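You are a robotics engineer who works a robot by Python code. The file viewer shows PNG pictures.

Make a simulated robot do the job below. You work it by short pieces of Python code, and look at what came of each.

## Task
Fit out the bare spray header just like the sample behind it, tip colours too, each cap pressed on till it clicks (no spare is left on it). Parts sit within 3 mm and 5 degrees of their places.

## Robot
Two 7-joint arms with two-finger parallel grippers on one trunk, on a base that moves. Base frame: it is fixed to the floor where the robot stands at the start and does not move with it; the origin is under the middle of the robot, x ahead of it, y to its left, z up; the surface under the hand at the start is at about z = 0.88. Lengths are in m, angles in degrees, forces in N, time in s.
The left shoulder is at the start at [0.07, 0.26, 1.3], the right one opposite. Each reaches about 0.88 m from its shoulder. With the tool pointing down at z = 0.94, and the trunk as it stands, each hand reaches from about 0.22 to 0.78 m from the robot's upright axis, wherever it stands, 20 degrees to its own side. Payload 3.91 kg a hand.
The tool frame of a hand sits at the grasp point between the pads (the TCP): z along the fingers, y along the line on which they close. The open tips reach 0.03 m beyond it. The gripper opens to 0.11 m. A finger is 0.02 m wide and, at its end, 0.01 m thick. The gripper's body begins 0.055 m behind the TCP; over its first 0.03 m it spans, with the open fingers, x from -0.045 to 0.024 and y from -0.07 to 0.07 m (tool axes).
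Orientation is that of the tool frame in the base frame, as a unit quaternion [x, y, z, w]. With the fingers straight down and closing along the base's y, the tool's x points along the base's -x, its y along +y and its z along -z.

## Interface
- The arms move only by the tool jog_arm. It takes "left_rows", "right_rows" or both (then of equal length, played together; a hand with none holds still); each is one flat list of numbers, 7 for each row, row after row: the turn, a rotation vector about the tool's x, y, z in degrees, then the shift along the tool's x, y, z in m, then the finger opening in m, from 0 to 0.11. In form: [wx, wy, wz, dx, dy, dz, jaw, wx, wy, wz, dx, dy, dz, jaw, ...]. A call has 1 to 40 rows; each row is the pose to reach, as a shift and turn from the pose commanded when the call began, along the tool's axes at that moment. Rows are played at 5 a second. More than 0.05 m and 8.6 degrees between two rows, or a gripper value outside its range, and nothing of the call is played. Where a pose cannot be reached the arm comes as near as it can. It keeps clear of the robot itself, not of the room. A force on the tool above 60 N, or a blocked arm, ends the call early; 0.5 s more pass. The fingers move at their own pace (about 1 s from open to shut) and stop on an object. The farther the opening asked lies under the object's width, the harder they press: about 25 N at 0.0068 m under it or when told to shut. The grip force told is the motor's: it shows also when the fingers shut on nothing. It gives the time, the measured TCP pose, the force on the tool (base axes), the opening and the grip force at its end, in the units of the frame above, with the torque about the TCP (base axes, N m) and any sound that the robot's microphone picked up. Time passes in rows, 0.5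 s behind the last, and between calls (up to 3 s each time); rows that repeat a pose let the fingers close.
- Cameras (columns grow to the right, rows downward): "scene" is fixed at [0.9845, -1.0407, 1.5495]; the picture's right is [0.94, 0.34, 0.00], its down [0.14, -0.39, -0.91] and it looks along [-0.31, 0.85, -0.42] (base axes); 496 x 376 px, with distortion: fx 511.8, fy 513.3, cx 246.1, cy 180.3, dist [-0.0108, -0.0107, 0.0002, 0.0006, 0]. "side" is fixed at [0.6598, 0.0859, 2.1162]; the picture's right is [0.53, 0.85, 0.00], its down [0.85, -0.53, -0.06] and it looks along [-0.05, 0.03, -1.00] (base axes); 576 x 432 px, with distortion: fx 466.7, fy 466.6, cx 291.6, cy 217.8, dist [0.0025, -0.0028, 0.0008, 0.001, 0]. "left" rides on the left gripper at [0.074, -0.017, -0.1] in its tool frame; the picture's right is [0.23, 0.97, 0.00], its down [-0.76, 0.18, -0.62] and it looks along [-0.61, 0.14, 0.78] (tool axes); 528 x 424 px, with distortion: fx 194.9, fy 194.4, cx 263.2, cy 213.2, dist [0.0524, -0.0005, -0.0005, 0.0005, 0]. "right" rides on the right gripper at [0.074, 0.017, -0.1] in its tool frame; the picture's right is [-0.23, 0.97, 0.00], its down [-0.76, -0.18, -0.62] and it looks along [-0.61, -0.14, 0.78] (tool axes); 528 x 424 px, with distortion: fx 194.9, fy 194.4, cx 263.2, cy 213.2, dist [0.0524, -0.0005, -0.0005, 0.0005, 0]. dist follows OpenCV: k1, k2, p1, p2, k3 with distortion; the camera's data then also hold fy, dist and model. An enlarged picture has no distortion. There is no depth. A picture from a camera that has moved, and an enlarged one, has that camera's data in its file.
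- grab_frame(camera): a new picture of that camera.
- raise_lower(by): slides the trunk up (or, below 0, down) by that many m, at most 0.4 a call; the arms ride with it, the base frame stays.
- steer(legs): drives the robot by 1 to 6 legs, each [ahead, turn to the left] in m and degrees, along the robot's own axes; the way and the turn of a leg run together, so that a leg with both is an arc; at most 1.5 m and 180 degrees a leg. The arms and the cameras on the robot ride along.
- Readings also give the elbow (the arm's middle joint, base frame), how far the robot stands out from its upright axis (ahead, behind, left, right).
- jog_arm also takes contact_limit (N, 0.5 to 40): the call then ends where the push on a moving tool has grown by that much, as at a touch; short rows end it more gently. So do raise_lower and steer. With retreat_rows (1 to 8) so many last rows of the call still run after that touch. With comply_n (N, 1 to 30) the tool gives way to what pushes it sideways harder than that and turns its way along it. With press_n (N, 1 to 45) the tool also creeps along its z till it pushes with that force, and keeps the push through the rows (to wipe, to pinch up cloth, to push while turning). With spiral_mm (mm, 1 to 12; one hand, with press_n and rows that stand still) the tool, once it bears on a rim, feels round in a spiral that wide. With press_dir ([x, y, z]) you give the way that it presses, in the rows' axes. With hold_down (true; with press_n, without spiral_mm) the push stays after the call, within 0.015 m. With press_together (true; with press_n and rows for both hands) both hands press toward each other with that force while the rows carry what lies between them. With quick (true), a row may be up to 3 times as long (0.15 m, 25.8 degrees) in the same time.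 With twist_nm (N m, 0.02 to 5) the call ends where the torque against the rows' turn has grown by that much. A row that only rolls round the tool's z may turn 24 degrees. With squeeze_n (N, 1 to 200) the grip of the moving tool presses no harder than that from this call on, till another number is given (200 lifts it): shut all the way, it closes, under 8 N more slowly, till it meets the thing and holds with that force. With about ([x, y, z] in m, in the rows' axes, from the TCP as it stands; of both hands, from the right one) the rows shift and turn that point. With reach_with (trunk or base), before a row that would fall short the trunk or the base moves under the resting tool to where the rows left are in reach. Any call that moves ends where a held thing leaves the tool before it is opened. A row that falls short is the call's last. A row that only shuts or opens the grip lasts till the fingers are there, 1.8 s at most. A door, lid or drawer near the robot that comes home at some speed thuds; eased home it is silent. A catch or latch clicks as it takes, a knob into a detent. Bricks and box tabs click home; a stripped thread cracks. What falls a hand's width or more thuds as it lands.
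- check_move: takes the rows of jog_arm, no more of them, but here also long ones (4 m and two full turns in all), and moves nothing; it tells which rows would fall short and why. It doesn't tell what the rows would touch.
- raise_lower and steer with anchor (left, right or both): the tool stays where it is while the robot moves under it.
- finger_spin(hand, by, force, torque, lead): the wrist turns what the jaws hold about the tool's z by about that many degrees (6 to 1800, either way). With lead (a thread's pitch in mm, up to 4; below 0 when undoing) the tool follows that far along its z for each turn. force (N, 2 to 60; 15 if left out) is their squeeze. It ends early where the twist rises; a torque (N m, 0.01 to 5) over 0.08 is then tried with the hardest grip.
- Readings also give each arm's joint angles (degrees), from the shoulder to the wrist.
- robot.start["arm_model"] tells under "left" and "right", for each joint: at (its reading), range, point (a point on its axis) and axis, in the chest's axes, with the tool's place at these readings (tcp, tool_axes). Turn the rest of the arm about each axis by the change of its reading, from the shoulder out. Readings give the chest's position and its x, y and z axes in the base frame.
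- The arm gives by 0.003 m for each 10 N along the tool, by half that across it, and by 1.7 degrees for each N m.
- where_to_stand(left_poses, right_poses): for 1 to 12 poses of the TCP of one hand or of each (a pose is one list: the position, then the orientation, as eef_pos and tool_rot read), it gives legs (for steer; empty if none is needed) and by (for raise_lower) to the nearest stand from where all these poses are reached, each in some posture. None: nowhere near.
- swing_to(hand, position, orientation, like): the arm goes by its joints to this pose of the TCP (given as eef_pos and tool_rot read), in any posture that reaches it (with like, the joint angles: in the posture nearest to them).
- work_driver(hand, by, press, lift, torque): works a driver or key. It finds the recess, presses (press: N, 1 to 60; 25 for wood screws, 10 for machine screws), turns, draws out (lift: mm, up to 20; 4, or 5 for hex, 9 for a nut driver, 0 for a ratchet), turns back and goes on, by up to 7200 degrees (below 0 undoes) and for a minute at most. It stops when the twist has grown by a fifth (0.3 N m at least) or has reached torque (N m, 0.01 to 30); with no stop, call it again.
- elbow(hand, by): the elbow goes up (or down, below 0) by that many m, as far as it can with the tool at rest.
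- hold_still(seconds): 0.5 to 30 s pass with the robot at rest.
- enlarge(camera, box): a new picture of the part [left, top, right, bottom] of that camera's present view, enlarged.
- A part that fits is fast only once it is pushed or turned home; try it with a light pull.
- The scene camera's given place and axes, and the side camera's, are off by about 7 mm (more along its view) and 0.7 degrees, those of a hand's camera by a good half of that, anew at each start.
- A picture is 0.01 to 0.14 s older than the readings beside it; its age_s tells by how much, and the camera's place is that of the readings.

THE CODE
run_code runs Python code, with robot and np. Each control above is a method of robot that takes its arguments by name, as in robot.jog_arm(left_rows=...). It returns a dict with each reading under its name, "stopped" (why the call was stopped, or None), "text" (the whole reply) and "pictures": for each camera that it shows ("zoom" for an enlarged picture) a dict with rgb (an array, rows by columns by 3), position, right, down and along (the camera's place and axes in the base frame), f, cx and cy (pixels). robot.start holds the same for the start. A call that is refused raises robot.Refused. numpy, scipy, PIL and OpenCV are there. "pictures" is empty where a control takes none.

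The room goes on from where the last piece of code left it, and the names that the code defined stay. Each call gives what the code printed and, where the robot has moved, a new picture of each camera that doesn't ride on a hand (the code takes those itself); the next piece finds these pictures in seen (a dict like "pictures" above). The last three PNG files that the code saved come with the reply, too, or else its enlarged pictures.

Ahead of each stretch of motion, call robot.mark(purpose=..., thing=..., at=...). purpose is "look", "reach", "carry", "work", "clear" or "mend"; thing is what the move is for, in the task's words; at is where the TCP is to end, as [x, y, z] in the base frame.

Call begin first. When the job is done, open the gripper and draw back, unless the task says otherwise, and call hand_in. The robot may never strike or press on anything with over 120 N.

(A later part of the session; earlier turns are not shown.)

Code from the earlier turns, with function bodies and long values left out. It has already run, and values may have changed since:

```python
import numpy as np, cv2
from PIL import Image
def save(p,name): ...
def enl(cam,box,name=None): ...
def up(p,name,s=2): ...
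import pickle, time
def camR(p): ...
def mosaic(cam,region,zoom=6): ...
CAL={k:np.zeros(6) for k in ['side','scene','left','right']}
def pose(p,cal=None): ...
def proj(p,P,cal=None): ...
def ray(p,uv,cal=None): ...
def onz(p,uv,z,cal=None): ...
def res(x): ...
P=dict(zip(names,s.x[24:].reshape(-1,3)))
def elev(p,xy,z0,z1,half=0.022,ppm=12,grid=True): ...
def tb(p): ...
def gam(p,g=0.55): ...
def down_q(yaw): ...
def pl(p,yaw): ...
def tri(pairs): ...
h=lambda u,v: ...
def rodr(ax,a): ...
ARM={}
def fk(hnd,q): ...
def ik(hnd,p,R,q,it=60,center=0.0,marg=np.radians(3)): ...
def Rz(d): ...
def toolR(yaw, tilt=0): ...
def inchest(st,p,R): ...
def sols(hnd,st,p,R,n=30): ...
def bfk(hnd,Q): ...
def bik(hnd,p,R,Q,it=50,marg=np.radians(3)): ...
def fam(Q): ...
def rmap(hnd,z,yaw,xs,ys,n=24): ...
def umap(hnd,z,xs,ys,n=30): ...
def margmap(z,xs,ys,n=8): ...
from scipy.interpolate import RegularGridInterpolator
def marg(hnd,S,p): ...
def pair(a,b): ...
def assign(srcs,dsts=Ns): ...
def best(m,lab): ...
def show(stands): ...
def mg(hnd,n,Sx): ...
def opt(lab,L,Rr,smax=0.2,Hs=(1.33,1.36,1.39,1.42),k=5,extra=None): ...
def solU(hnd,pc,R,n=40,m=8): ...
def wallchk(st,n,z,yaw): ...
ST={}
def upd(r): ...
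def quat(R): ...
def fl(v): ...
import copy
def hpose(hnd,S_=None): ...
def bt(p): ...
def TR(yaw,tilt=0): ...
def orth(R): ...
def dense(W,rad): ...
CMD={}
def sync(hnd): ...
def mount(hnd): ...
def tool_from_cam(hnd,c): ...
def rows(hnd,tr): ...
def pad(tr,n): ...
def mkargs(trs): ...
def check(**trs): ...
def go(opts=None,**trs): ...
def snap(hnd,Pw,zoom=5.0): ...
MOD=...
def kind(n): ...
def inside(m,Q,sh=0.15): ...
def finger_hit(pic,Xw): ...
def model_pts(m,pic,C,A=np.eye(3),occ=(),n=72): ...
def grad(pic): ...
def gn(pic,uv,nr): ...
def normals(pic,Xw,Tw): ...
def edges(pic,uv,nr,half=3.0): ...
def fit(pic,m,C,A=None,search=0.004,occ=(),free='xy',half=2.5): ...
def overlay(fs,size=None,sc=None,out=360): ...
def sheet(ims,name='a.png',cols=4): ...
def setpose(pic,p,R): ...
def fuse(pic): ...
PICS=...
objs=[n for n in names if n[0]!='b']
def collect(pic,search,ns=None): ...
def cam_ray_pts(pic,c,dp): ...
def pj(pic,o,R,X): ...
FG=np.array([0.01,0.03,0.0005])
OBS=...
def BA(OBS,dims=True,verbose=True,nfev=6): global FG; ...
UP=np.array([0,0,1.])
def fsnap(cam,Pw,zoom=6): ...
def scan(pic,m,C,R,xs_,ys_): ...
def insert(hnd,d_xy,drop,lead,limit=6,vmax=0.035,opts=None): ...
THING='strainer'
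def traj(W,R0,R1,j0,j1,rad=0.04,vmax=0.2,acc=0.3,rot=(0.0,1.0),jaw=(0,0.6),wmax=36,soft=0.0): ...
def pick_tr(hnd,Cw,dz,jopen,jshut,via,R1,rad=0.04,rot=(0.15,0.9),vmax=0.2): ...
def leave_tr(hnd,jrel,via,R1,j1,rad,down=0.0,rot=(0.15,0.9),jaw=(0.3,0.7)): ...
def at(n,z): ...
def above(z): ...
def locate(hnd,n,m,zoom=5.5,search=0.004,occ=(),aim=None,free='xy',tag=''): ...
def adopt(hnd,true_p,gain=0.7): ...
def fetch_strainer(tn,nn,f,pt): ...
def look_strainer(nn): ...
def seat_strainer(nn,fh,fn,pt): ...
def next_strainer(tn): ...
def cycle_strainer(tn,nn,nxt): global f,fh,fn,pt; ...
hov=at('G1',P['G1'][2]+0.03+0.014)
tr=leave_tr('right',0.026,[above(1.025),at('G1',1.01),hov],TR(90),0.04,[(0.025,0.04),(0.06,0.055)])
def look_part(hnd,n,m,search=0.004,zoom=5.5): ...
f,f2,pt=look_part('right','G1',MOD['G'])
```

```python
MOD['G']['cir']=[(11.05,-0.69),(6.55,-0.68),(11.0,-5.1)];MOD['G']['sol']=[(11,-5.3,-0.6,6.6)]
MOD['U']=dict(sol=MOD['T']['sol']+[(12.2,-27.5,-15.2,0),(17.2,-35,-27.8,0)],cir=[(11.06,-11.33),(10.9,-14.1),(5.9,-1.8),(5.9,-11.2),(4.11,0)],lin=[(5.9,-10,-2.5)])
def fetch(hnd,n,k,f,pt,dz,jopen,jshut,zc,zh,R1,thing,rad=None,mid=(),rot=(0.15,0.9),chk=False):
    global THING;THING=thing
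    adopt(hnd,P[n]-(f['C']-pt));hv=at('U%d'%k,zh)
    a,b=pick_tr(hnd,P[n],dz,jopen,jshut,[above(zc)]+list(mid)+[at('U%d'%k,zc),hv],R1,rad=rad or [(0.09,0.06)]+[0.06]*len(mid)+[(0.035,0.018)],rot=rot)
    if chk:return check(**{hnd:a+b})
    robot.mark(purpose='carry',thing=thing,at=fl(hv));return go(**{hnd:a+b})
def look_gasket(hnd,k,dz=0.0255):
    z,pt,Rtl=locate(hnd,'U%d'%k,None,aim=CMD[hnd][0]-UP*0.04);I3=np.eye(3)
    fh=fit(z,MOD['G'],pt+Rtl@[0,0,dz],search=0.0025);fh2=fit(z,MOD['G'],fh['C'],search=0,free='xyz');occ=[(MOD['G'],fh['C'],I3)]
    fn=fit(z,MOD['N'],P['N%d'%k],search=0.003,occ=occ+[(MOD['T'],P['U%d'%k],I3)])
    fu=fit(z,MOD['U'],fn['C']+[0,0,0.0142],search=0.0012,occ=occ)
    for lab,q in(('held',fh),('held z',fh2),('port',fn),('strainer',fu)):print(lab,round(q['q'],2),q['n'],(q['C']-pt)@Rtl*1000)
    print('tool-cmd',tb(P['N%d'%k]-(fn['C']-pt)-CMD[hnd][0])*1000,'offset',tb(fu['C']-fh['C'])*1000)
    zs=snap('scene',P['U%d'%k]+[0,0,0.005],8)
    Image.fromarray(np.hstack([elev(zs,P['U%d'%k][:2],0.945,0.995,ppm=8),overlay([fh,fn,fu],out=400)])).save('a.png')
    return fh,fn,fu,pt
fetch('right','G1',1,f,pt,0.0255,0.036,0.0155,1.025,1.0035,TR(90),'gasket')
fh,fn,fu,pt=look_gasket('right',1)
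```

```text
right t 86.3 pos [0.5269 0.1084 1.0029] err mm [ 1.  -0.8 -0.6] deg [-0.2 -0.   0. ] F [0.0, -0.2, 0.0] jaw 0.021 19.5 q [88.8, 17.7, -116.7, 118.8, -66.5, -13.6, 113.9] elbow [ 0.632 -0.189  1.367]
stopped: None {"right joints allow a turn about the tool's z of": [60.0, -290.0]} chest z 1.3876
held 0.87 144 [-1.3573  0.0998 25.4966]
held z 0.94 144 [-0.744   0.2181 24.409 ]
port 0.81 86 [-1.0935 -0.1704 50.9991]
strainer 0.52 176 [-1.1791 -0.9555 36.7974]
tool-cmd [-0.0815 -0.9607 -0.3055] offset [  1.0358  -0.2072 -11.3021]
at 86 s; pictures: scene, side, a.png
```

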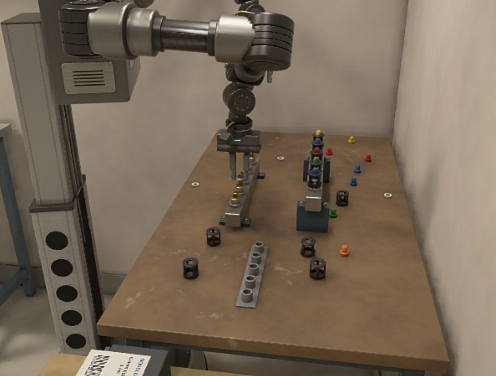

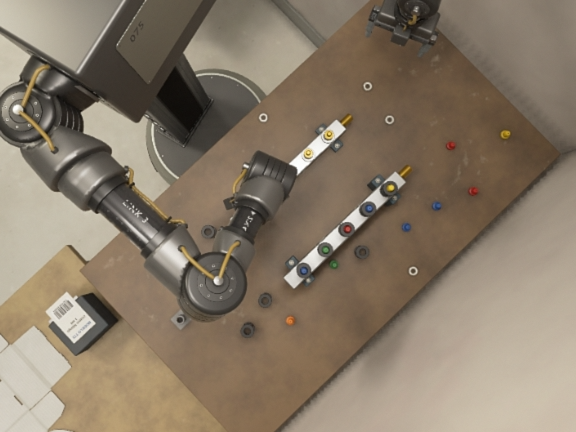

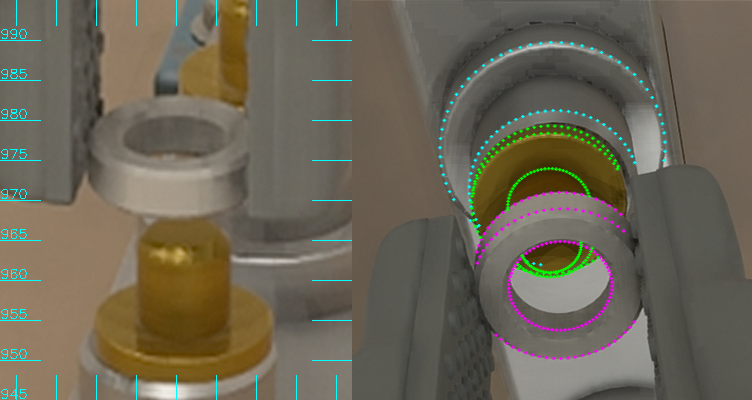

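```python
adopt('right',P['N1']-(fn['C']-pt),0.5)
r=insert('right',bt([0.0013,0.0003,0]),0.0176,0.005)
def after(hnd,k,z0=0.935,z1=0.985):
    zs=snap('scene',P['U%d'%k]+[0,0,0.0],8);z=fuse(snap(hnd,CMD[hnd][0]-UP*0.033,6))
    e=elev(zs,P['U%d'%k][:2],z0,z1,ppm=7);im=cv2.resize((255*(z['rgb']/255.)**0.7).astype(np.uint8),(int(528*e.shape[0]/425),e.shape[0]),interpolation=cv2.INTER_AREA)
    return np.hstack([e,im])
Image.fromarray(after('right',1)).save('a.png')
```

```text
right t 87.7 pos [0.5282 0.1087 0.9943] err mm [ 1.  -0.6  8.6] deg [-0. -0.  0.] F [0.0, -0.9, 0.5] jaw 0.021 19.5 q [87.5, 17.7, -117.0, 117.3, -65.9, -14.4, 112.4] elbow [ 0.632 -0.19   1.357]
stopped: stopped in row 4 (right hand): the force on the tool changed by as much as was asked; the commanded pose now lies on the row's line, as far along as the tool got {"right joints allow a turn about the tool's z of": [60.0, -290.0], 'stopped in row 4 (right hand)': "the force on the tool changed by as much as was asked; the commanded pose now lies on the row's line, as far along as the tool got"} chest z 1.3899
at 88 s; pictures: scene, side, a.png
```

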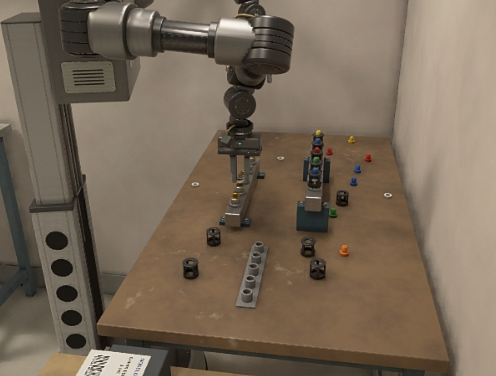

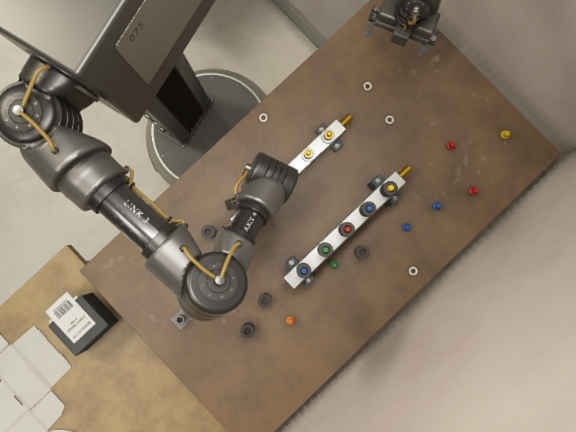

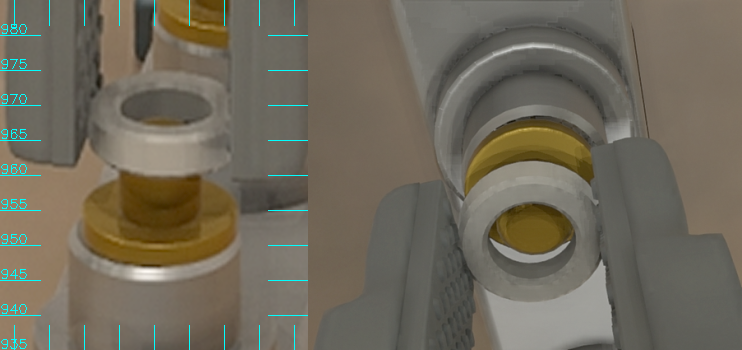

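```python
print(r['text'][:900])
z=fuse(snap('right',CMD['right'][0]-UP*0.025,6));pt,Rtl=tool_from_cam('right',z);I3=np.eye(3)
zs=snap('scene',P['U1'],10)
fh=fit(z,MOD['G'],pt+Rtl@[-0.0008,0,0.0245],search=0.002,free='xyzt');print('held',fh['q'],(fh['C']-pt)@Rtl*1000,tb(fh['C'])*1000,np.degrees(tb(fh['A'][:,2])))
fg=fit(zs,MOD['G'],fh['C'],A=fh['A'],search=0.002,free='xyt');print('scene',fg['q'],tb(fg['C'])*1000,np.degrees(tb(fg['A'][:,2])))
fu=fit(zs,MOD['U'],P['U1'],search=0.002,occ=[(MOD['G'],fg['C'],fg['A'])]);print('strainer scene',fu['q'],tb(fu['C'])*1000,tb(P['U1'])*1000)
Image.fromarray(np.hstack([elev(zs,P['U1'][:2],0.94,0.98,ppm=14,half=0.018),overlay(fh,out=560)])).save('a.png')
```

```text
t: 87.7
left_eef_pos: [0.4136, 0.5105, 1.1534]
left_tool_rot: [0.448, 0.894, 0.0, 0.0]
left_wrist_force: [-0.7, -0.6, -0.5]
left_ft_torque: [0.0, 0.01, 0.01]
left_gripper_width: 0.11
left_grasp_force: 0.1
left_joint angles: [117.4, 34.3, -127.5, 115.9, -61.5, 11.3, 86.9]
left_elbow: [0.2317, 0.6233, 1.5223]
right_eef_pos: [0.5282, 0.1087, 0.9943]
right_tool_rot: [0.775, -0.632, 0.0, 0.0]
right_wrist_force: [0.0, -0.9, 0.5]
right_ft_torque: [0.02, -0.01, -0.01]
right_gripper_width: 0.021
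right_grasp_force: 19.5
right_joint angles: [87.5, 17.7, -117.0, 117.3, -65.9, -14.4, 112.4]
right_elbow: [0.6575, -0.059, 1.357]
right joints allow a turn about the tool's z of: [60.0, -290.0]
trunk travel left (down, up): [-0.898, 0.042]
robot x, y, heading: [0.1086, 0.0523, 26.8]
stands out: [0.551, 0.284, 0.532, 0.419]
chest position: [0.1086, 0.0536, 1.3899]
chest axes: [[0.8915, 0.453, -0.0001], [-0
held 0.9513888888888888 [-0.659   0.2289 24.089 ] [538.7054   1.7133 971.1277] [ 0.1712  1.5591 57.2743]
scene 0.7445652173913043 [539.1592  -0.2173 971.1277] [ 0.279   0.6241 57.2917]
strainer scene 0.8176795580110497 [537.9559   1.4594 966.3925] [537.1161   1.3564 966.3925]
at 88 s; pictures: a.png
```

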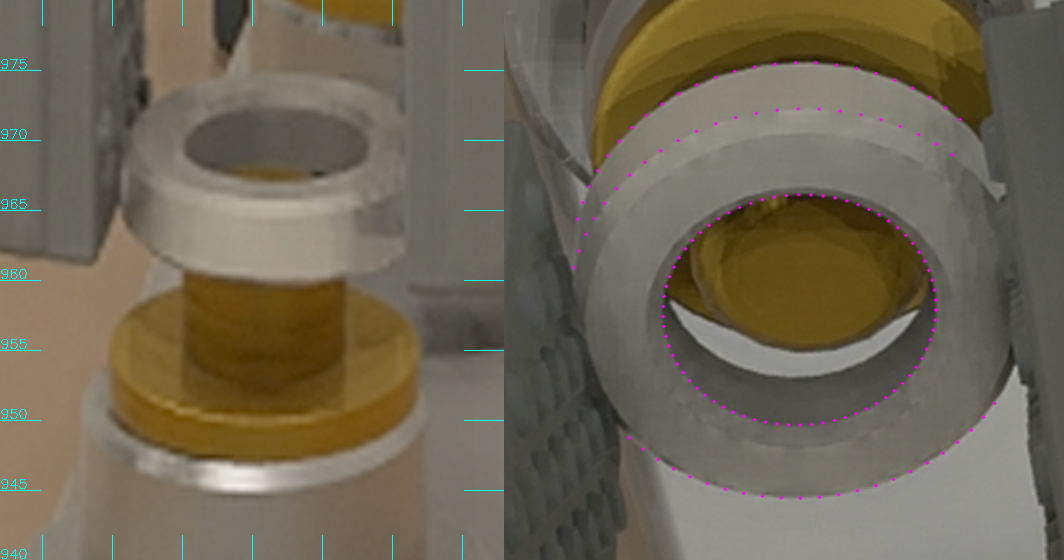

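```python
def resync(hnd,w=1.0):
    p,R=hpose(hnd);c=robot.grab_frame(camera=hnd)['pictures'][hnd];pc,Rc=tool_from_cam(hnd,c)
    CMD[hnd][0]=CMD[hnd][0]+w*((p+pc)/2-CMD[hnd][0]);return (p+pc)/2
CMD['right'][0][2]=0.9945
p0,R0,j=CMD['right'];d=bt([-0.0005,0.0006,0])
tr=[(p0+d-UP*k,R0,j) for k in (0.001,0.004,0.0075,0.0097)]
robot.mark(purpose='carry',thing='gasket',at=fl(tr[-1][0]))
r=go(opts=dict(contact_limit=12),right=tr)
Image.fromarray(after('right',1)).save('a.png')
```

```text
right t 88.8 pos [0.5267 0.1095 0.9862] err mm [ 0.1 -0.3  1.4] deg [-0.1 -0.2  0. ] F [0.8, -0.8, 3.2] jaw 0.021 20.0 q [86.3, 17.4, -117.4, 116.1, -65.5, -15.2, 111.6] elbow [ 0.631 -0.188  1.353]
stopped: None {"right joints allow a turn about the tool's z of": [60.0, -290.0]} chest z 1.39
at 89 s; pictures: scene, side, a.png
```

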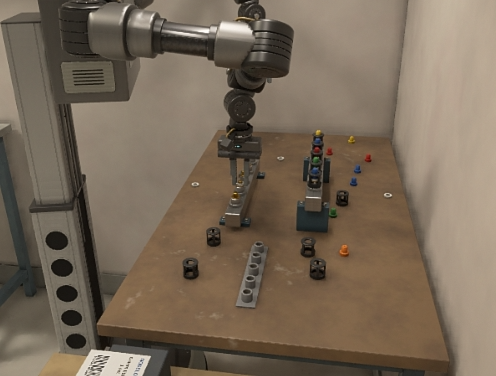

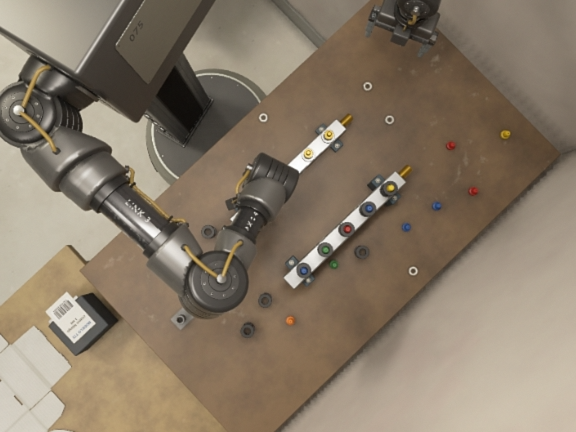

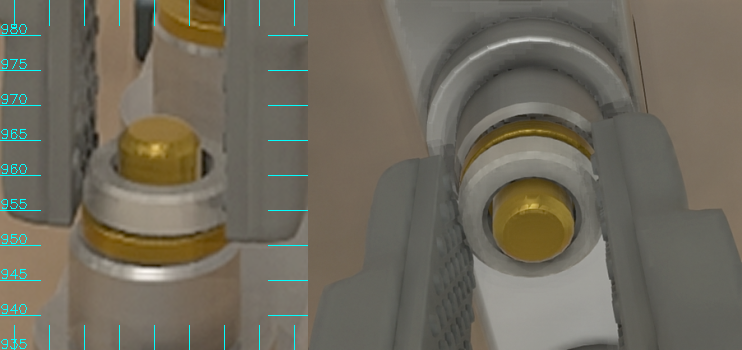

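```python
hov=at('G0',P['G0'][2]+0.03+0.014)
tr=leave_tr('right',0.034,[above(1.025),at('G0',1.01),hov],TR(90),0.04,[(0.025,0.04),(0.07,0.055)])
c=check(right=tr+[(hov-UP*0.02,TR(90),0.04)])
if 'every row' in c['text']:
    robot.mark(purpose='reach',thing='gasket',at=fl(hov));r=go(right=tr)
    f,f2,pt=look_part('right','G0',MOD['G'])
    sheet([overlay(f,out=300)])
```

```text
check {'right': 18} every row is in reach
right t 92.7 pos [0.3426 0.2045 0.931 ] err mm [0.5 0.8 0.7] deg [0.1 0.1 0. ] F [-0.3, -0.1, 0.9] jaw 0.0398 0.0 q [75.7, -14.4, -120.2, 107.6, -68.4, -21.2, 137.1] elbow [0.555 0.002 1.284]
stopped: None {"right joints allow a turn about the tool's z of": [40.0, -310.0]} chest z 1.3869
0.98 180 [ 1.0847 -0.0586 44.3273] tool-cmd [-0.0497  1.0165  0.3289]
0.98 180 [ 1.085  -0.0586 44.3267] tool-cmd [-0.0497  1.0168  0.3283]
at 93 s; pictures: scene, side, a.png
```

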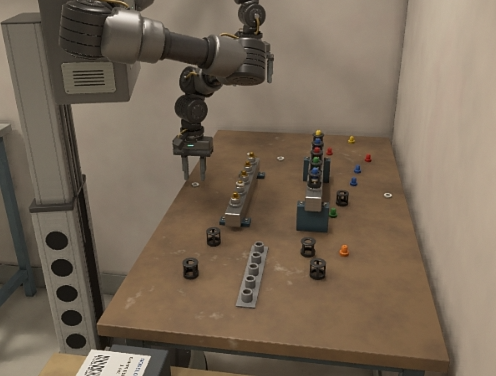

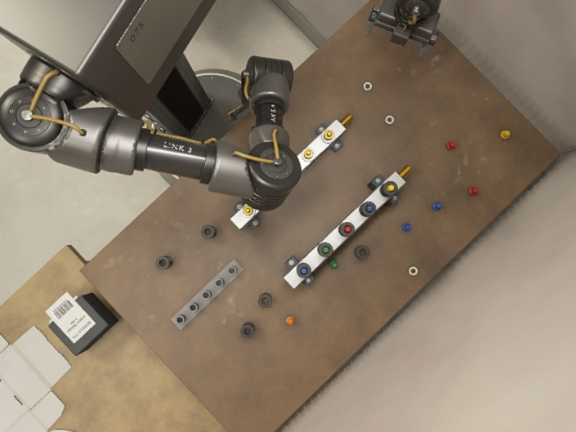

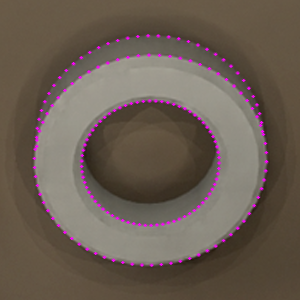

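```python
def meas_U(ks,cam='scene'):
    for k in ks:
        zs=snap(cam,P['U%d'%k]-UP*0.01,8)
        fn=fit(zs,MOD['N'],P['N%d'%k],search=0.0015,occ=[(MOD['T'],P['U%d'%k],np.eye(3))]+([(MOD['U'],P['U%d'%(k-1)],np.eye(3))] if k else []))
        fu=fit(zs,MOD['U'],P['U%d'%k],search=0.0015,occ=[(MOD['U'],P['U%d'%(k-1)],np.eye(3))] if k else [])
        print(k,'port',fn and (round(fn['q'],2),np.round(tb(fn['C']-P['N%d'%k])*1000,2)),'strainer',round(fu['q'],2),np.round(tb(fu['C']-P['N%d'%k])*1000,2))
        yield k,fn,fu
res_=list(meas_U([0,2,3,4]))
for k,fn_,fu_ in res_:
    d=tb(fu_['C']-P['N%d'%k]);d[1]*=0.6;n_=np.linalg.norm(d[:2]);d[:2]*=min(1,0.001/max(n_,1e-9));P['U%d'%k]=P['N%d'%k]+bt(d)
def adopt(hnd,true_p,gain=0.45):CMD[hnd][0]=CMD[hnd][0]+gain*(true_p-CMD[hnd][0])
fetch('right','G0',2,f,pt,0.0258,0.036,0.0155,1.025,1.003,TR(90),'gasket')
fh,fn,fu,pt=look_gasket('right',2)
```

```text
0 port (np.float64(0.87), array([ 0.05, -0.4 ,  0.  ])) strainer 0.82 [ 0.43 -0.05 14.2 ]
2 port (np.float64(0.7), array([ 0.03, -0.38,  0.  ])) strainer 0.84 [-0.56 -0.94 14.2 ]
3 port (np.float64(0.88), array([ 0.16, -0.64,  0.  ])) strainer 0.84 [-0.61 -0.74 14.2 ]
4 port (np.float64(0.92), array([ 0.15, -0.31,  0.  ])) strainer 0.81 [ 0.87  0.06 14.2 ]
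right t 97.7 pos [0.5116 0.1766 1.0019] err mm [ 0.2 -0.4 -1.1] deg [-0.   0.2  0. ] F [0.0, 0.5, -0.2] jaw 0.021 19.6 q [90.3, 7.2, -116.6, 109.6, -64.6, -8.4, 115.9] elbow [ 0.625 -0.12   1.371]
stopped: None {"right joints allow a turn about the tool's z of": [60.0, -290.0]} chest z 1.3827
held 0.96 143 [-0.5445  0.1019 25.5007]
held z 0.95 144 [-0.402   0.1314 25.2463]
port 0.71 84 [-0.577  -0.441  50.4114]
strainer 0.55 176 [-0.09    0.1856 36.2121]
tool-cmd [ 0.2129 -0.0601 -0.3911] offset [ -0.1043  -0.4446 -10.7116]
at 98 s; pictures: scene, side, a.png
```

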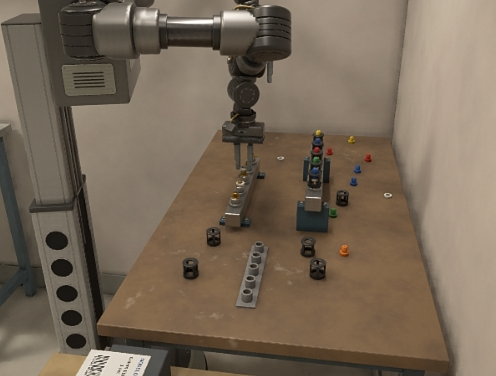

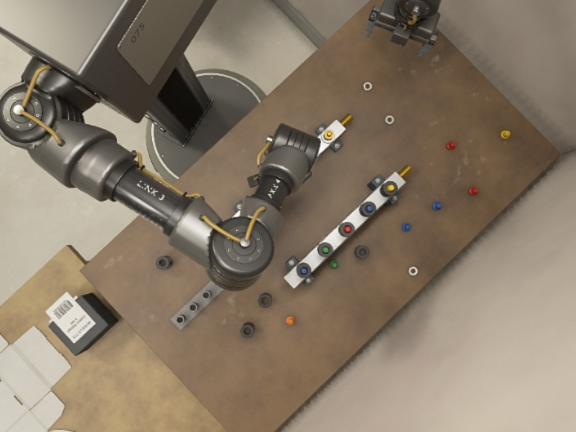

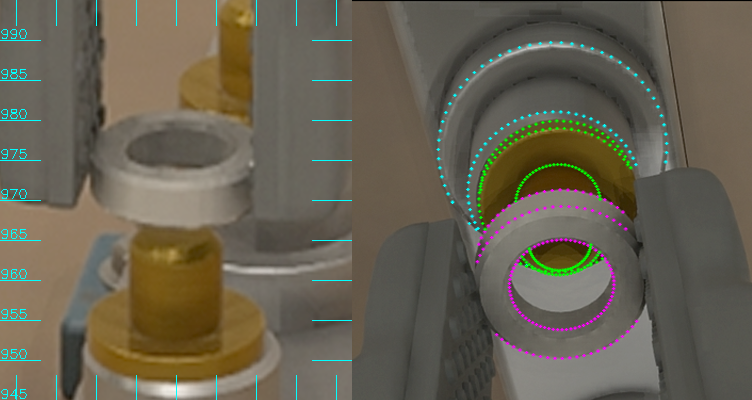

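```python
def seat(hnd,k,fh,fu,pt,drop,limit=12,lead=0.004):
    true_p=P['U%d'%k]-(fu['C']-pt);e=true_p-CMD[hnd][0]
    d=fu['C']-fh['C'];d=d+0.4*np.clip(e,-0.001,0.001)*[1,1,0]   # part of the arm's present error won't last
    CMD[hnd][0]=CMD[hnd][0]+0.6*e
    r=insert(hnd,d,drop+0.4*e[2]*-1,lead,limit=limit)
    if r['stopped']:resync(hnd)
    return r
r=seat('right',2,fh,fu,pt,(fh['C'][2]-fu['C'][2])+0.0112-0.0055+0.0007)
Image.fromarray(after('right',2)).save('a.png')
```

```text
right t 99.0 pos [0.5116 0.1761 0.9852] err mm [-0.  -0.3 -0.3] deg [-0.1  0.1  0. ] F [-0.1, 0.8, 2.1] jaw 0.021 19.6 q [88.4, 7.1, -117.5, 108.1, -63.8, -9.9, 114.4] elbow [ 0.624 -0.121  1.359]
stopped: None {"right joints allow a turn about the tool's z of": [60.0, -290.0]} chest z 1.3828
at 99 s; pictures: scene, side, a.png
```

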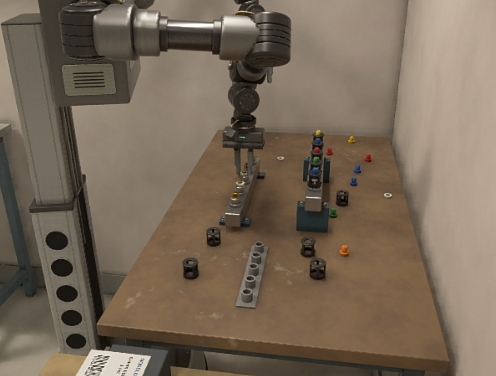

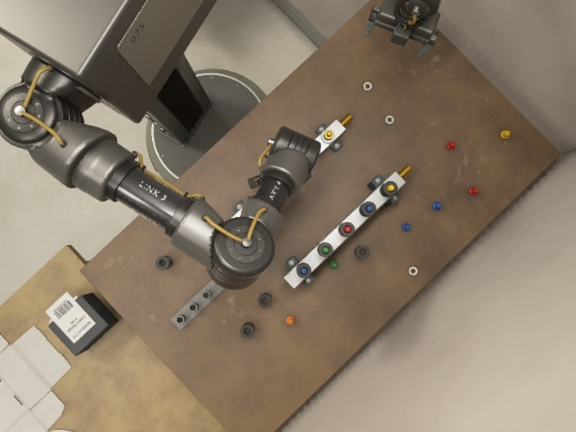

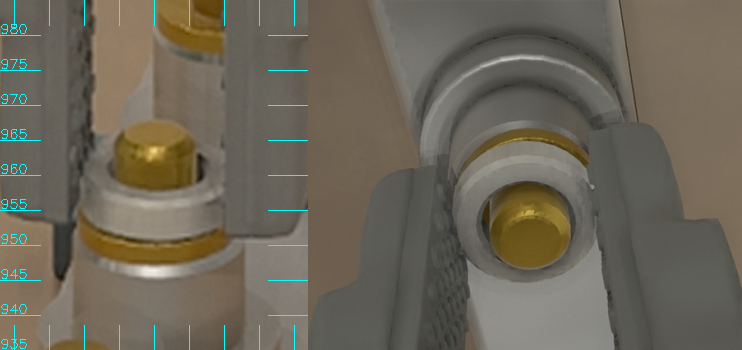

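```python
xs=np.arange(0.16,0.75,0.02);ys=np.arange(-0.18,0.85,0.03);zs_=[-0.52,-0.46,-0.40,-0.34,-0.28,-0.2]
T={n:tb(P[n]) for n in objs}
def elbowmap():
    sv=ARM['left']['lim'].copy();L=sv.copy();L[6]=[-20,20];L[2]=np.radians([-147,-112]);ARM['left']['lim']=L
    G=np.array([[x,y,z] for z in zs_ for x in xs for y in ys]);Q=np.tile(np.radians([85,25,-112,85,-65,0,140]),(len(G),1))
    Q,e,pts=bik('left',G,toolR(0),Q,40,0.0);ARM['left']['lim']=sv
    E=pts[:,3].copy();return E.reshape(len(zs_),len(xs),len(ys),3)
EI=RegularGridInterpolator((zs_,xs,ys),elbowmap(),bounds_error=False,fill_value=None)
def elb_s(S,p):
    c,s=np.cos(np.radians(S[:,2])),np.sin(np.radians(S[:,2]));da,ds=p[0]-S[:,0],p[1]-S[:,1]
    E=EI(np.c_[p[2]-S[:,3],c*da+s*ds,-s*da+c*ds]);return S[:,1]+s*E[:,0]+c*E[:,1]
def opt(lab,L,Rr,smax=0.2,Hs=(1.33,1.36,1.39,1.42),k=4,extra=None,emax=0.57):
    Sx=np.array([[a,s,p,H] for a in np.arange(0.1,0.31,0.01) for s in np.arange(0.0,smax+.001,0.01) for p in np.arange(-40,30,2.5) for H in Hs])
    if extra is not None:Sx=Sx[extra(Sx)]
    m=np.array([mg('left',n,Sx) for n in L.split()]+[mg('right',n,Sx) for n in Rr.split()]);sc=m.min(0)+0.1*m.mean(0)
    es=np.max([elb_s(Sx,np.r_[T[n][:2],z]) for n in L.split() for z in (0.93,1.02)],0) if L else np.zeros(len(Sx));sc=np.where(es<emax,sc,-99)
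    print(lab,L,'|',Rr)
    for i in np.argsort(-sc)[:k]:print('  ',Sx[i],np.round(m[:,i]).astype(int),round(es[i],3))
opt("B'",'Y N4 B1 N3 R2 N2 C4','C2 C3 N2 N3')
opt("B'",'Y N4 B1 N3 R1 N2','C2 C3 C4 N2 N3 N4')
opt("B'",'Y N4 B1 N3','C3 C4 N3 N4')
opt("B'",'Y N4 B1 N3','C3 C4 N3 N4',smax=0.12)
opt("B'",'Y N4 B1 N3 R2 N2','C2 C3 C4 N2 N3 N4',smax=0.13)
opt("B'",'Y N4 R1','C2 C3 C4 N2 N3 N4',smax=0.13)
opt('B','G4 N0 B2 Gn N1 R2 N2','C0 C1 N0 N1',smax=0.12)
opt('B','G4 N0 B2 Gn N1 R2 N2 B1 N3','',smax=0.12)
opt('B','G4 N0 B2 Gn N1 R2 N2 B1 N3 Y','',smax=0.12)
```

```text
B' Y N4 B1 N3 R2 N2 C4 | C2 C3 N2 N3
   [  0.17   0.14 -12.5    1.36] [12  7 12 12  7 12  7 12 10 12  7] 0.567
   [  0.18   0.13 -12.5    1.39] [11  7 12 12  6 12  8 12 10 12  6] 0.563
   [  0.18   0.13 -10.     1.36] [11  7 12 12  6 12  6 12 12 12  8] 0.561
   [  0.17   0.13 -12.5    1.36] [11  6 12 12  6 12 10 12 11 12  6] 0.557
B' Y N4 B1 N3 R1 N2 | C2 C3 C4 N2 N3 N4
   [0.19 0.12 0.   1.33] [ 6 10 10 12 12 10 12 12 10 12 12  6] 0.568
   [0.23 0.1  7.5  1.33] [ 5  8 10 12 12  5 12 12 12  6 12  5] 0.566
   [0.22 0.1  5.   1.33] [ 4  8 11 12 12  7 12 12 12  9 12  5] 0.566
   [0.19 0.11 0.   1.33] [ 4  9 10 12 12 11 12 12  9 12 12  4] 0.564
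B' Y N4 B1 N3 | C3 C4 N3 N4
   [0.22 0.15 5.   1.33] [11 12 10 10 12 12 11 11] 0.558
   [0.22 0.14 5.   1.33] [10 11 10 11 12 12 12 10] 0.548
   [0.21 0.15 2.5  1.33] [11 11 10 12 12 12 12  9] 0.56
   [0.21 0.16 2.5  1.33] [11 12  9 11 12 12 12 11] 0.569
B' Y N4 B1 N3 | C3 C4 N3 N4
   [0.23 0.12 7.5  1.33] [ 9 10 10 11 12 12 11  8] 0.527
   [ 0.24  0.12 10.    1.33] [ 7 10  9  8 12 12  9  9] 0.526
   [0.24 0.12 7.5  1.33] [11  8 12 10 12 12 10  7] 0.547
   [0.24 0.12 7.5  1.36] [ 7 10 10 10 12 12 11  7] 0.542
B' Y N4 B1 N3 R2 N2 | C2 C3 C4 N2 N3 N4
   [0.24 0.11 5.   1.33] [11  6 12 12  5  4 12 12 12  5 11  5] 0.555
   [0.23 0.12 2.5  1.33] [12  6 12 12  6  6 12 12 12  7 12  4] 0.566
   [0.25 0.11 5.   1.36] [12  6 12 11  5  4 12 12 12  5 10  4] 0.568
   [0.24 0.1  5.   1.33] [11  5 12 11  4  6 12 12 12  6 10  4] 0.546
B' Y N4 R1 | C2 C3 C4 N2 N3 N4
   [0.19 0.12 0.   1.33] [ 6 10 12 12 12 10 12 12  6] 0.568
   [0.23 0.1  7.5  1.33] [ 5  8 12 12 12 12  6 12  5] 0.566
   [0.22 0.1  5.   1.33] [ 4  8 12 12 12 12  9 12  5] 0.566
   [0.24 0.09 7.5  1.33] [ 7  6 12 12 12 12  6 11  4] 0.568
B G4 N0 B2 Gn N1 R2 N2 | C0 C1 N0 N1
   [  0.21   0.12 -25.     1.42] [12 12 12 12 12 12 11 12 12 12 12] 0.5
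   [  0.22   0.11 -22.5    1.42] [11 11 12 12 12 12 11 12 12 12 12] 0.5
   [  0.22   0.12 -25.     1.42] [12 11 12 12 12 12 10 12 12 12 12] 0.508
   [  0.21   0.11 -25.     1.42] [12 12 12 12 12 12 10 12 12 12 11] 0.495
B G4 N0 B2 Gn N1 R2 N2 B1 N3 | 
   [  0.24   0.12 -17.5    1.42] [ 7  6 12 10 12 12 12 12  7] 0.512
   [  0.23   0.12 -20.     1.42] [ 8  8 12 11 12 12 11 12  6] 0.508
   [  0.24   0.11 -17.5    1.42] [ 9  6 12 11 12 12 11 12  5] 0.507
   [  0.24   0.1  -15.     1.42] [ 5  5 12  9 11 12 11 12  6] 0.497
B G4 N0 B2 Gn N1 R2 N2 B1 N3 Y | 
   [  0.17   0.12 -30.     1.42] [ 5 12 12 12 12 12 11 12  4 12] 0.563
   [  0.18   0.11 -27.5    1.42] [ 6 12 12 12 12 12 11 12  4 12] 0.564
   [  0.24   0.07 -12.5    1.42] [ 3  5 12 10 12 12 10 12  3 12] 0.567
   [  0.19   0.1  -25.     1.42] [ 6 12 12 12 12 12 10 12  3 12] 0.562
at 99 s; pictures: none, as the robot has not moved
```

```python
sync('left')
park=bt([0.63,-0.14,1.17])
p0,R0,j0=CMD['right']
trR=[(p0,R0,0.034)]+traj([p0,np.r_[p0[:2],1.06],park],R0,TR(90),0.034,0.05,rad=[(0.05,0.1)])
hov=at('G2',P['G2'][2]+0.03+0.014);p0,R0,j0=CMD['left']
trL=traj([p0,at('G2',1.04),hov],R0,TR(-90),0.11,0.04,rad=0.06,rot=(0,0.8),soft=2.5)
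c=check(right=trR,left=trL)
if 'every row' in c['text']:
    robot.mark(purpose='reach',thing='gasket',at=fl(hov));r=go(right=trR,left=trL)
    f,f2,pt=look_part('left','G2',MOD['G'])
    sheet([overlay(f,out=300)])
```

```text
check {'right': 15, 'left': 12} every row is in reach
right t 102.5 pos [ 0.6461 -0.012   1.1683] err mm [ 0.8 -1.4 -1.7] deg [0.2 0.1 0. ] F [-0.2, -0.4, -0.3] jaw 0.0492 0.1 q [117.6, 43.2, -120.1, 122.6, -70.4, 11.1, 91.5] elbow [ 0.574 -0.36   1.507]
left t 102.5 pos [0.4174 0.4858 0.9307] err mm [ 0.7 -0.9  0.3] deg [ 0.2 -0.1 -0.1] F [-0.3, 0.5, 0.0] jaw 0.0404 0.0 q [84.9, 29.7, -123.7, 100.3, -54.8, -10.7, 53.1] elbow [0.398 0.551 1.333]
stopped: None {"left joints allow a turn about the tool's z of": [230.0, -120.0], "right joints allow a turn about the tool's z of": [80.0, -260.0]} chest z 1.3828
0.98 181 [ 2.8329 -0.6365 43.9602] tool-cmd [ 0.4757 -2.9789 -0.0475]
0.98 181 [ 2.5772 -0.5799 44.5008] tool-cmd [ 0.4179 -2.7248  0.4938]
at 103 s; pictures: scene, side, a.png
```

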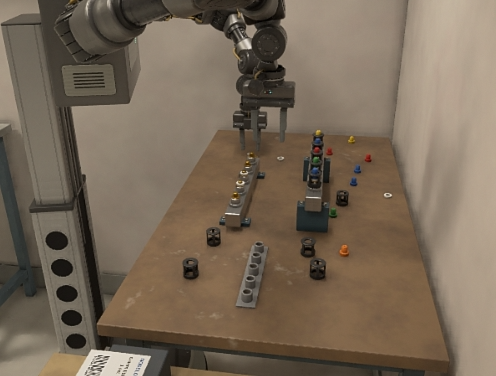

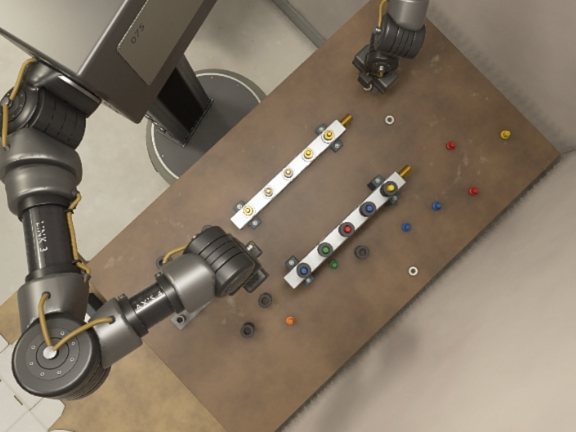

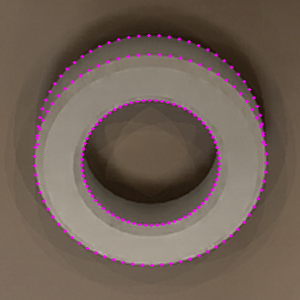

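```python
M4=mosaic('left',[100,30,460,270]);M4['st']=copy.deepcopy(ST);fuse(M4)
pt4,R4=tool_from_cam('left',M4);w=ST['left_gripper_width']
ims=[]
for sy in(-1,1):
    X=pt4+R4@np.array([FG[0],sy*(w/2+FG[2]),FG[1]]);u=proj(M4,X);im=cv2.warpAffine((255*(M4['rgb']/255.)**0.7).astype(np.uint8),np.array([[3,0,150-3*u[0]],[0,3,150-3*u[1]]]),(300,300),flags=cv2.INTER_CUBIC);cv2.circle(im,(150,150),2,(255,0,255),-1);ims.append(im)
sheet(ims)
for n in('G2','G3','N4','N3','U4','R1','S4'):
    m=MOD[kind(n)] if n[0]!='U' else MOD['U']
    q=fit(M4,m,P[n],search=0.004,occ=[(MOD['T'],P['U'+n[1]],np.eye(3))] if n[0]=='N' else [])
    if q:print(n,round(q['q'],2),q['n'],tb(q['C']-P[n])*1000)
zs=snap('scene',CMD['left'][0]-UP*0.03,8)
```

```text
G2 0.98 181 [0.3864 2.1833 0.    ]
G3 1.0 182 [-1.1295  2.6604  0.    ]
at 103 s; pictures: a.png
```

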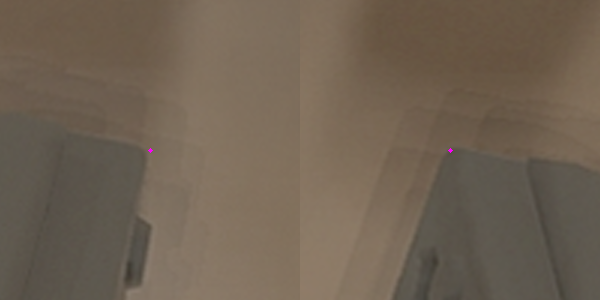

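```python
ob={n:fit(M4,MOD['G'],P[n],search=0.004) for n in('G2','G3')}
PICS.append(M4);OBS.append(ob)
# older observations were made with older model circles: re-collect on the stored pictures
MOD['T']['cir']=[(11.06,-11.33),(10.9,-14.1),(4.11,0.02),(5.9,-1.8),(5.9,-11.2)]
_keep={k:MOD.pop(k) for k in('Th','U')}
OBS[:-1]=[collect(pic,0.0008) for pic in PICS[:-1]]
Pold=copy.deepcopy(P);BA(OBS,dims=False,nfev=9);MOD.update(_keep)
print({n:np.round(tb(P[n]-Pold[n])*1000,1).tolist() for n in('G2','G3','N4','N0','Y','G4','T0')})
pt4,R4=tool_from_cam('left',M4);print((P['G2']-pt4)@R4*1000,tb(pt4-CMD['left'][0])*1000)
```

```text
cost 607.6300566348796 FG [0.0096 0.03   0.0008]
side [ 2.18  0.37 -2.79] [-0.39  0.28 -0.32]
scene [-2.44  7.68 -8.74] [-0.01 -0.68  0.22]
left [ 0.72 -0.22 -3.82] [0.11 0.1  0.14]
right [-4.01 -0.62  2.64] [ 0.07 -0.3  -0.07]
[[-1.0, -0.6, 0.5], [0.2, 0.5, -0.3], [-0.3, 0.2, -0.0], [0.1, 0.6, 0.2], [1.1, -0.2, -1.0], [0.2, 1.2, -1.5], [-0.2, -0.4, 0.8], [-0.1, -1.1, 1.5]]
{'G2': [0.2, 0.0, -0.2], 'G3': [0.1, 0.0, -0.3], 'N4': [0.1, 0.1, -0.3], 'N0': [0.1, 0.2, -0.3], 'Y': [0.1, -0.1, -0.3], 'G4': [-0.0, 0.0, -0.2], 'T0': [0.1, 0.1, -0.2]}
[ 1.7323 -0.5236 45.6098] [ 0.5437 -1.8607  1.3884]
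at 103 s; pictures: none, as the robot has not moved
```

```python
for k in range(5):P['U%d'%k]=P['U%d'%k]+(P['N%d'%k]-Pold['N%d'%k])
CMD['left'][0]=CMD['left'][0]+bt([0.0004,-0.0016,0.0007])
def fetch(hnd,n,k,dz,jopen,jshut,zc,zh,R1,thing,rad=None,mid=(),rot=(0.15,0.9),chk=False,Cw=None,hv=None):
    global THING;THING=thing
    hv=at('U%d'%k,zh) if hv is None else hv
    a,b=pick_tr(hnd,P[n] if Cw is None else Cw,dz,jopen,jshut,[above(zc)]+list(mid)+[np.r_[hv[:2],zc],hv],R1,rad=rad or [(0.09,0.06)]+[0.06]*len(mid)+[(0.035,0.018)],rot=rot)
    if chk:return check(**{hnd:a+b})
    robot.mark(purpose='carry',thing=thing,at=fl(hv));return go(**{hnd:a+b})
fetch('left','G2',4,0.0258,0.036,0.0155,1.025,1.003,TR(-90),'gasket')
fh,fn,fu,pt=look_gasket('left',4)
```

```text
left t 108.0 pos [0.484  0.3154 1.004 ] err mm [-0.6  0.6  1. ] deg [ 0.1 -0.1  0. ] F [0.1, 0.0, 0.2] jaw 0.0209 19.5 q [89.8, 6.3, -115.2, 100.7, -65.3, -4.9, 77.9] elbow [0.478 0.411 1.37 ]
stopped: None {"left joints allow a turn about the tool's z of": [260.0, -100.0]} chest z 1.3863
held 0.94 140 [ 0.4343 -0.3975 25.5008]
held z 0.94 140 [ 0.3445 -0.3712 25.6667]
port 0.89 83 [ 0.5277 -1.0752 51.4516]
strainer 0.7 175 [ 0.9909 -0.3133 37.253 ]
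tool-cmd [ 0.1818 -0.6821  0.41  ] offset [  0.0911   0.5834 -11.7508]
at 108 s; pictures: scene, side, a.png
```

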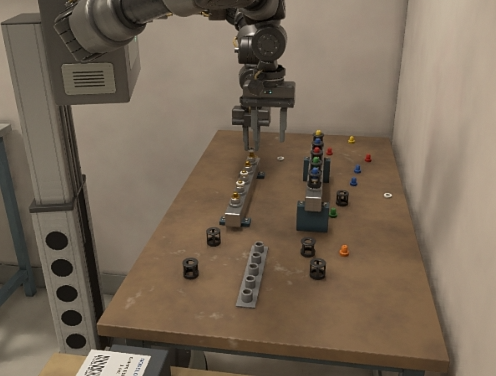

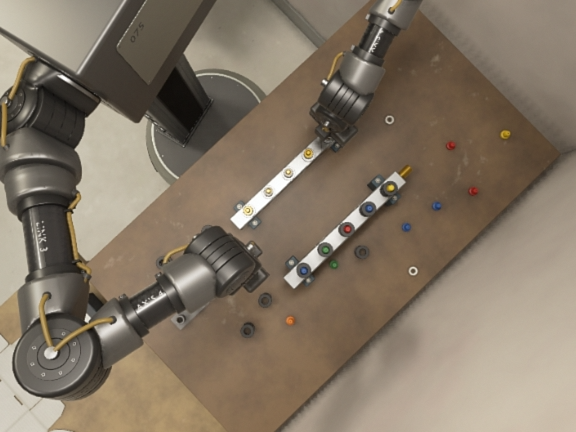

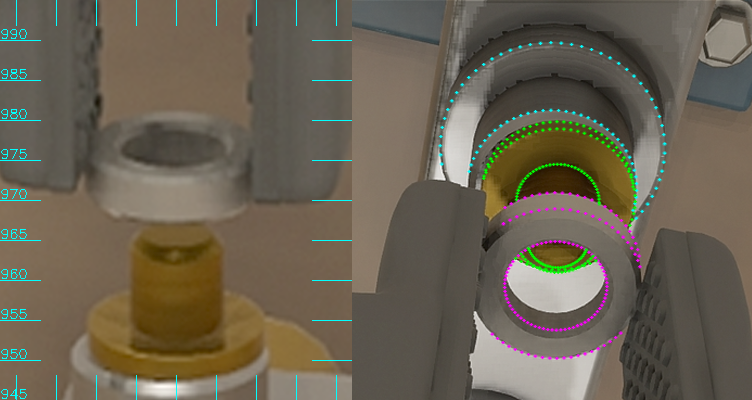

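```python
fu['C']=fu['C']+bt([0.0002,0,0])
r=seat('left',4,fh,fu,pt,(fh['C'][2]-fu['C'][2])+0.0112-0.0055+0.0005)
Image.fromarray(after('left',4)).save('a.png')
```

```text
left t 109.2 pos [0.4832 0.3161 0.9872] err mm [-1.9  1.6  1.7] deg [ 0.1 -0.1  0. ] F [0.3, -0.1, 2.8] jaw 0.0209 19.6 q [87.9, 6.0, -116.0, 99.0, -64.4, -6.1, 76.6] elbow [0.478 0.413 1.358]
stopped: None {"left joints allow a turn about the tool's z of": [260.0, -100.0]} chest z 1.3864
at 109 s; pictures: scene, side, a.png
```

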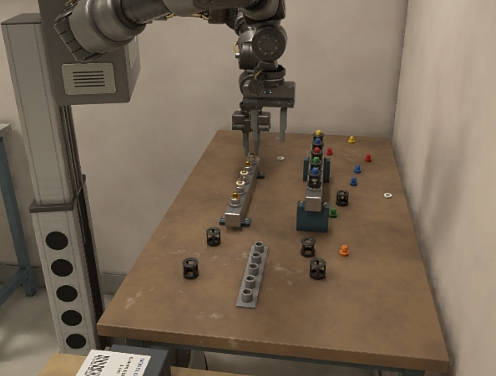

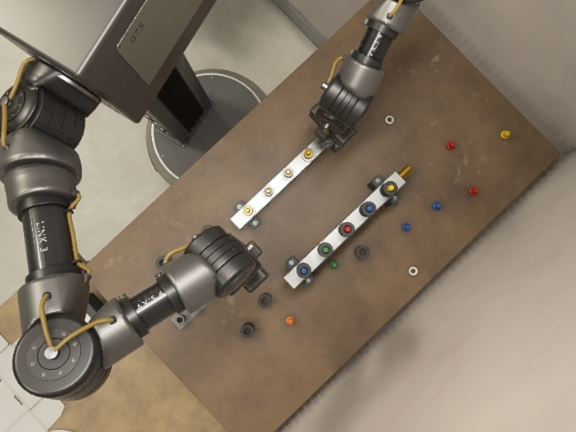

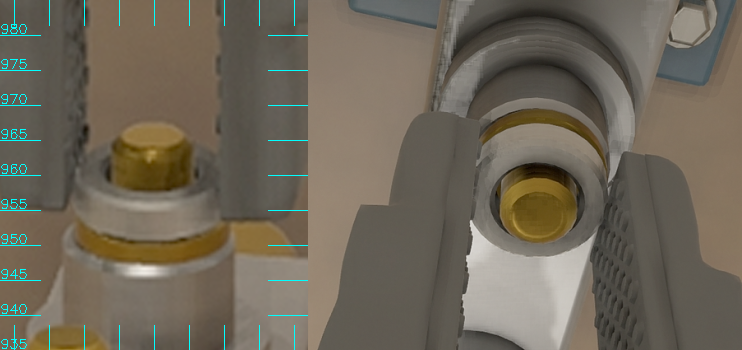

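```python
hov=at('G3',P['G3'][2]+0.03+0.014)
tr=leave_tr('left',0.034,[above(1.025),at('G3',1.01),hov],TR(-90),0.04,[(0.025,0.04),(0.07,0.055)])
robot.mark(purpose='reach',thing='gasket',at=fl(hov));r=go(left=tr)
f,f2,pt=look_part('left','G3',MOD['G'])
e=P['G3']-((f['C']+f2['C'])/2-pt)
if f['q']>0.85 and np.linalg.norm(e-CMD['left'][0])<0.003:
    adopt('left',e,0.55)
    fetch('left','G3',3,0.0256,0.036,0.0155,1.025,1.003,TR(-90),'gasket')
    fh,fn,fu,pt=look_gasket('left',3)
```

```text
left t 113.0 pos [0.5247 0.4899 0.93  ] err mm [-0.4  1.8 -0.1] deg [ 0.   0.  -0.1] F [0.4, 0.6, 0.5] jaw 0.0399 0.1 q [84.2, 16.7, -123.3, 74.2, -54.8, 3.5, 44.8] elbow [0.447 0.479 1.329]
stopped: None {"left joints allow a turn about the tool's z of": [230.0, -140.0]} chest z 1.3843
0.99 181 [-0.6464  0.3964 43.675 ] tool-cmd [-0.4189  0.6357 -0.325 ]
0.98 181 [-0.2867  0.3111 42.9405] tool-cmd [-0.334   0.2759 -1.0596]
left t 118.4 pos [0.4956 0.2454 1.0044] err mm [-1.7 -0.2  1.4] deg [ 0.   0.  -0.1] F [0.3, -0.2, -0.2] jaw 0.0211 19.0 q [88.8, -3.3, -113.6, 95.9, -66.7, -3.6, 83.2] elbow [0.491 0.35  1.363]
stopped: None {"left joints allow a turn about the tool's z of": [270.0, -90.0]} chest z 1.3848
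held 0.86 143 [ 0.9202 -0.4576 25.4994]
held z 0.9 144 [ 0.6491 -0.3805 26.0161]
port 0.82 85 [-0.0008  0.7719 50.9945]
strainer 0.57 183 [-0.4574  0.0327 36.7951]
tool-cmd [-0.1489  0.4897 -0.0866] offset [  0.4826  -1.3881 -11.2947]
at 118 s; pictures: scene, side, a.png
```

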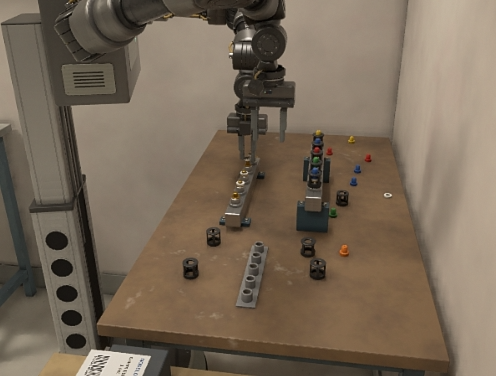

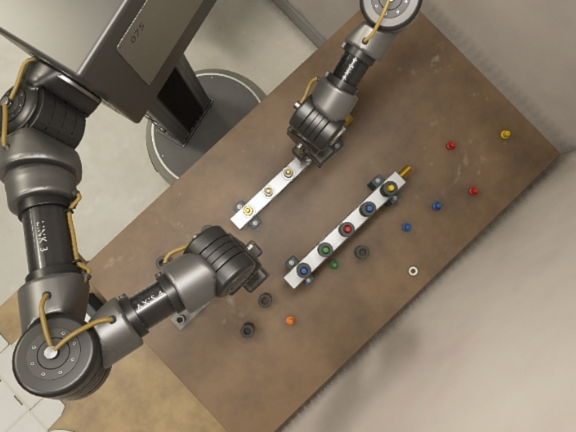

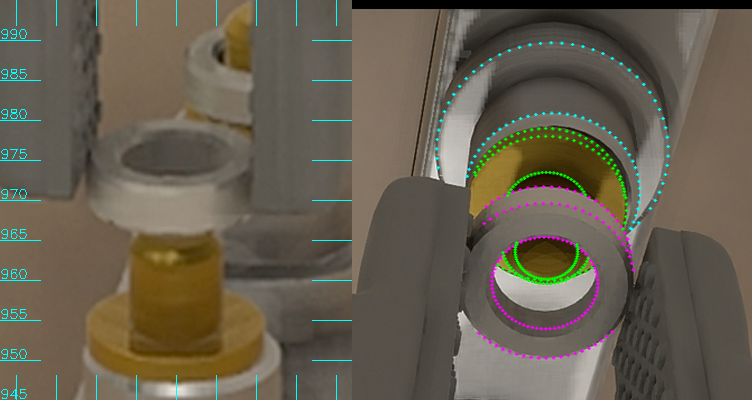

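```python
fh['C']=fh['C']+bt([0,-0.00027,-0.0005])
r=seat('left',3,fh,fu,pt,(fh['C'][2]-fu['C'][2])+0.0112-0.0055+0.0003)
Image.fromarray(after('left',3)).save('a.png')
```

```text
left t 119.9 pos [0.4978 0.2458 0.9874] err mm [-0.1  0.7  1.3] deg [ 0.   0.  -0.1] F [1.1, 0.9, 3.0] jaw 0.0211 19.7 q [87.1, -3.8, -114.6, 94.0, -65.8, -4.7, 81.9] elbow [0.49  0.348 1.353]
stopped: None {"left joints allow a turn about the tool's z of": [270.0, -90.0]} chest z 1.3847
at 120 s; pictures: scene, side, a.png
```

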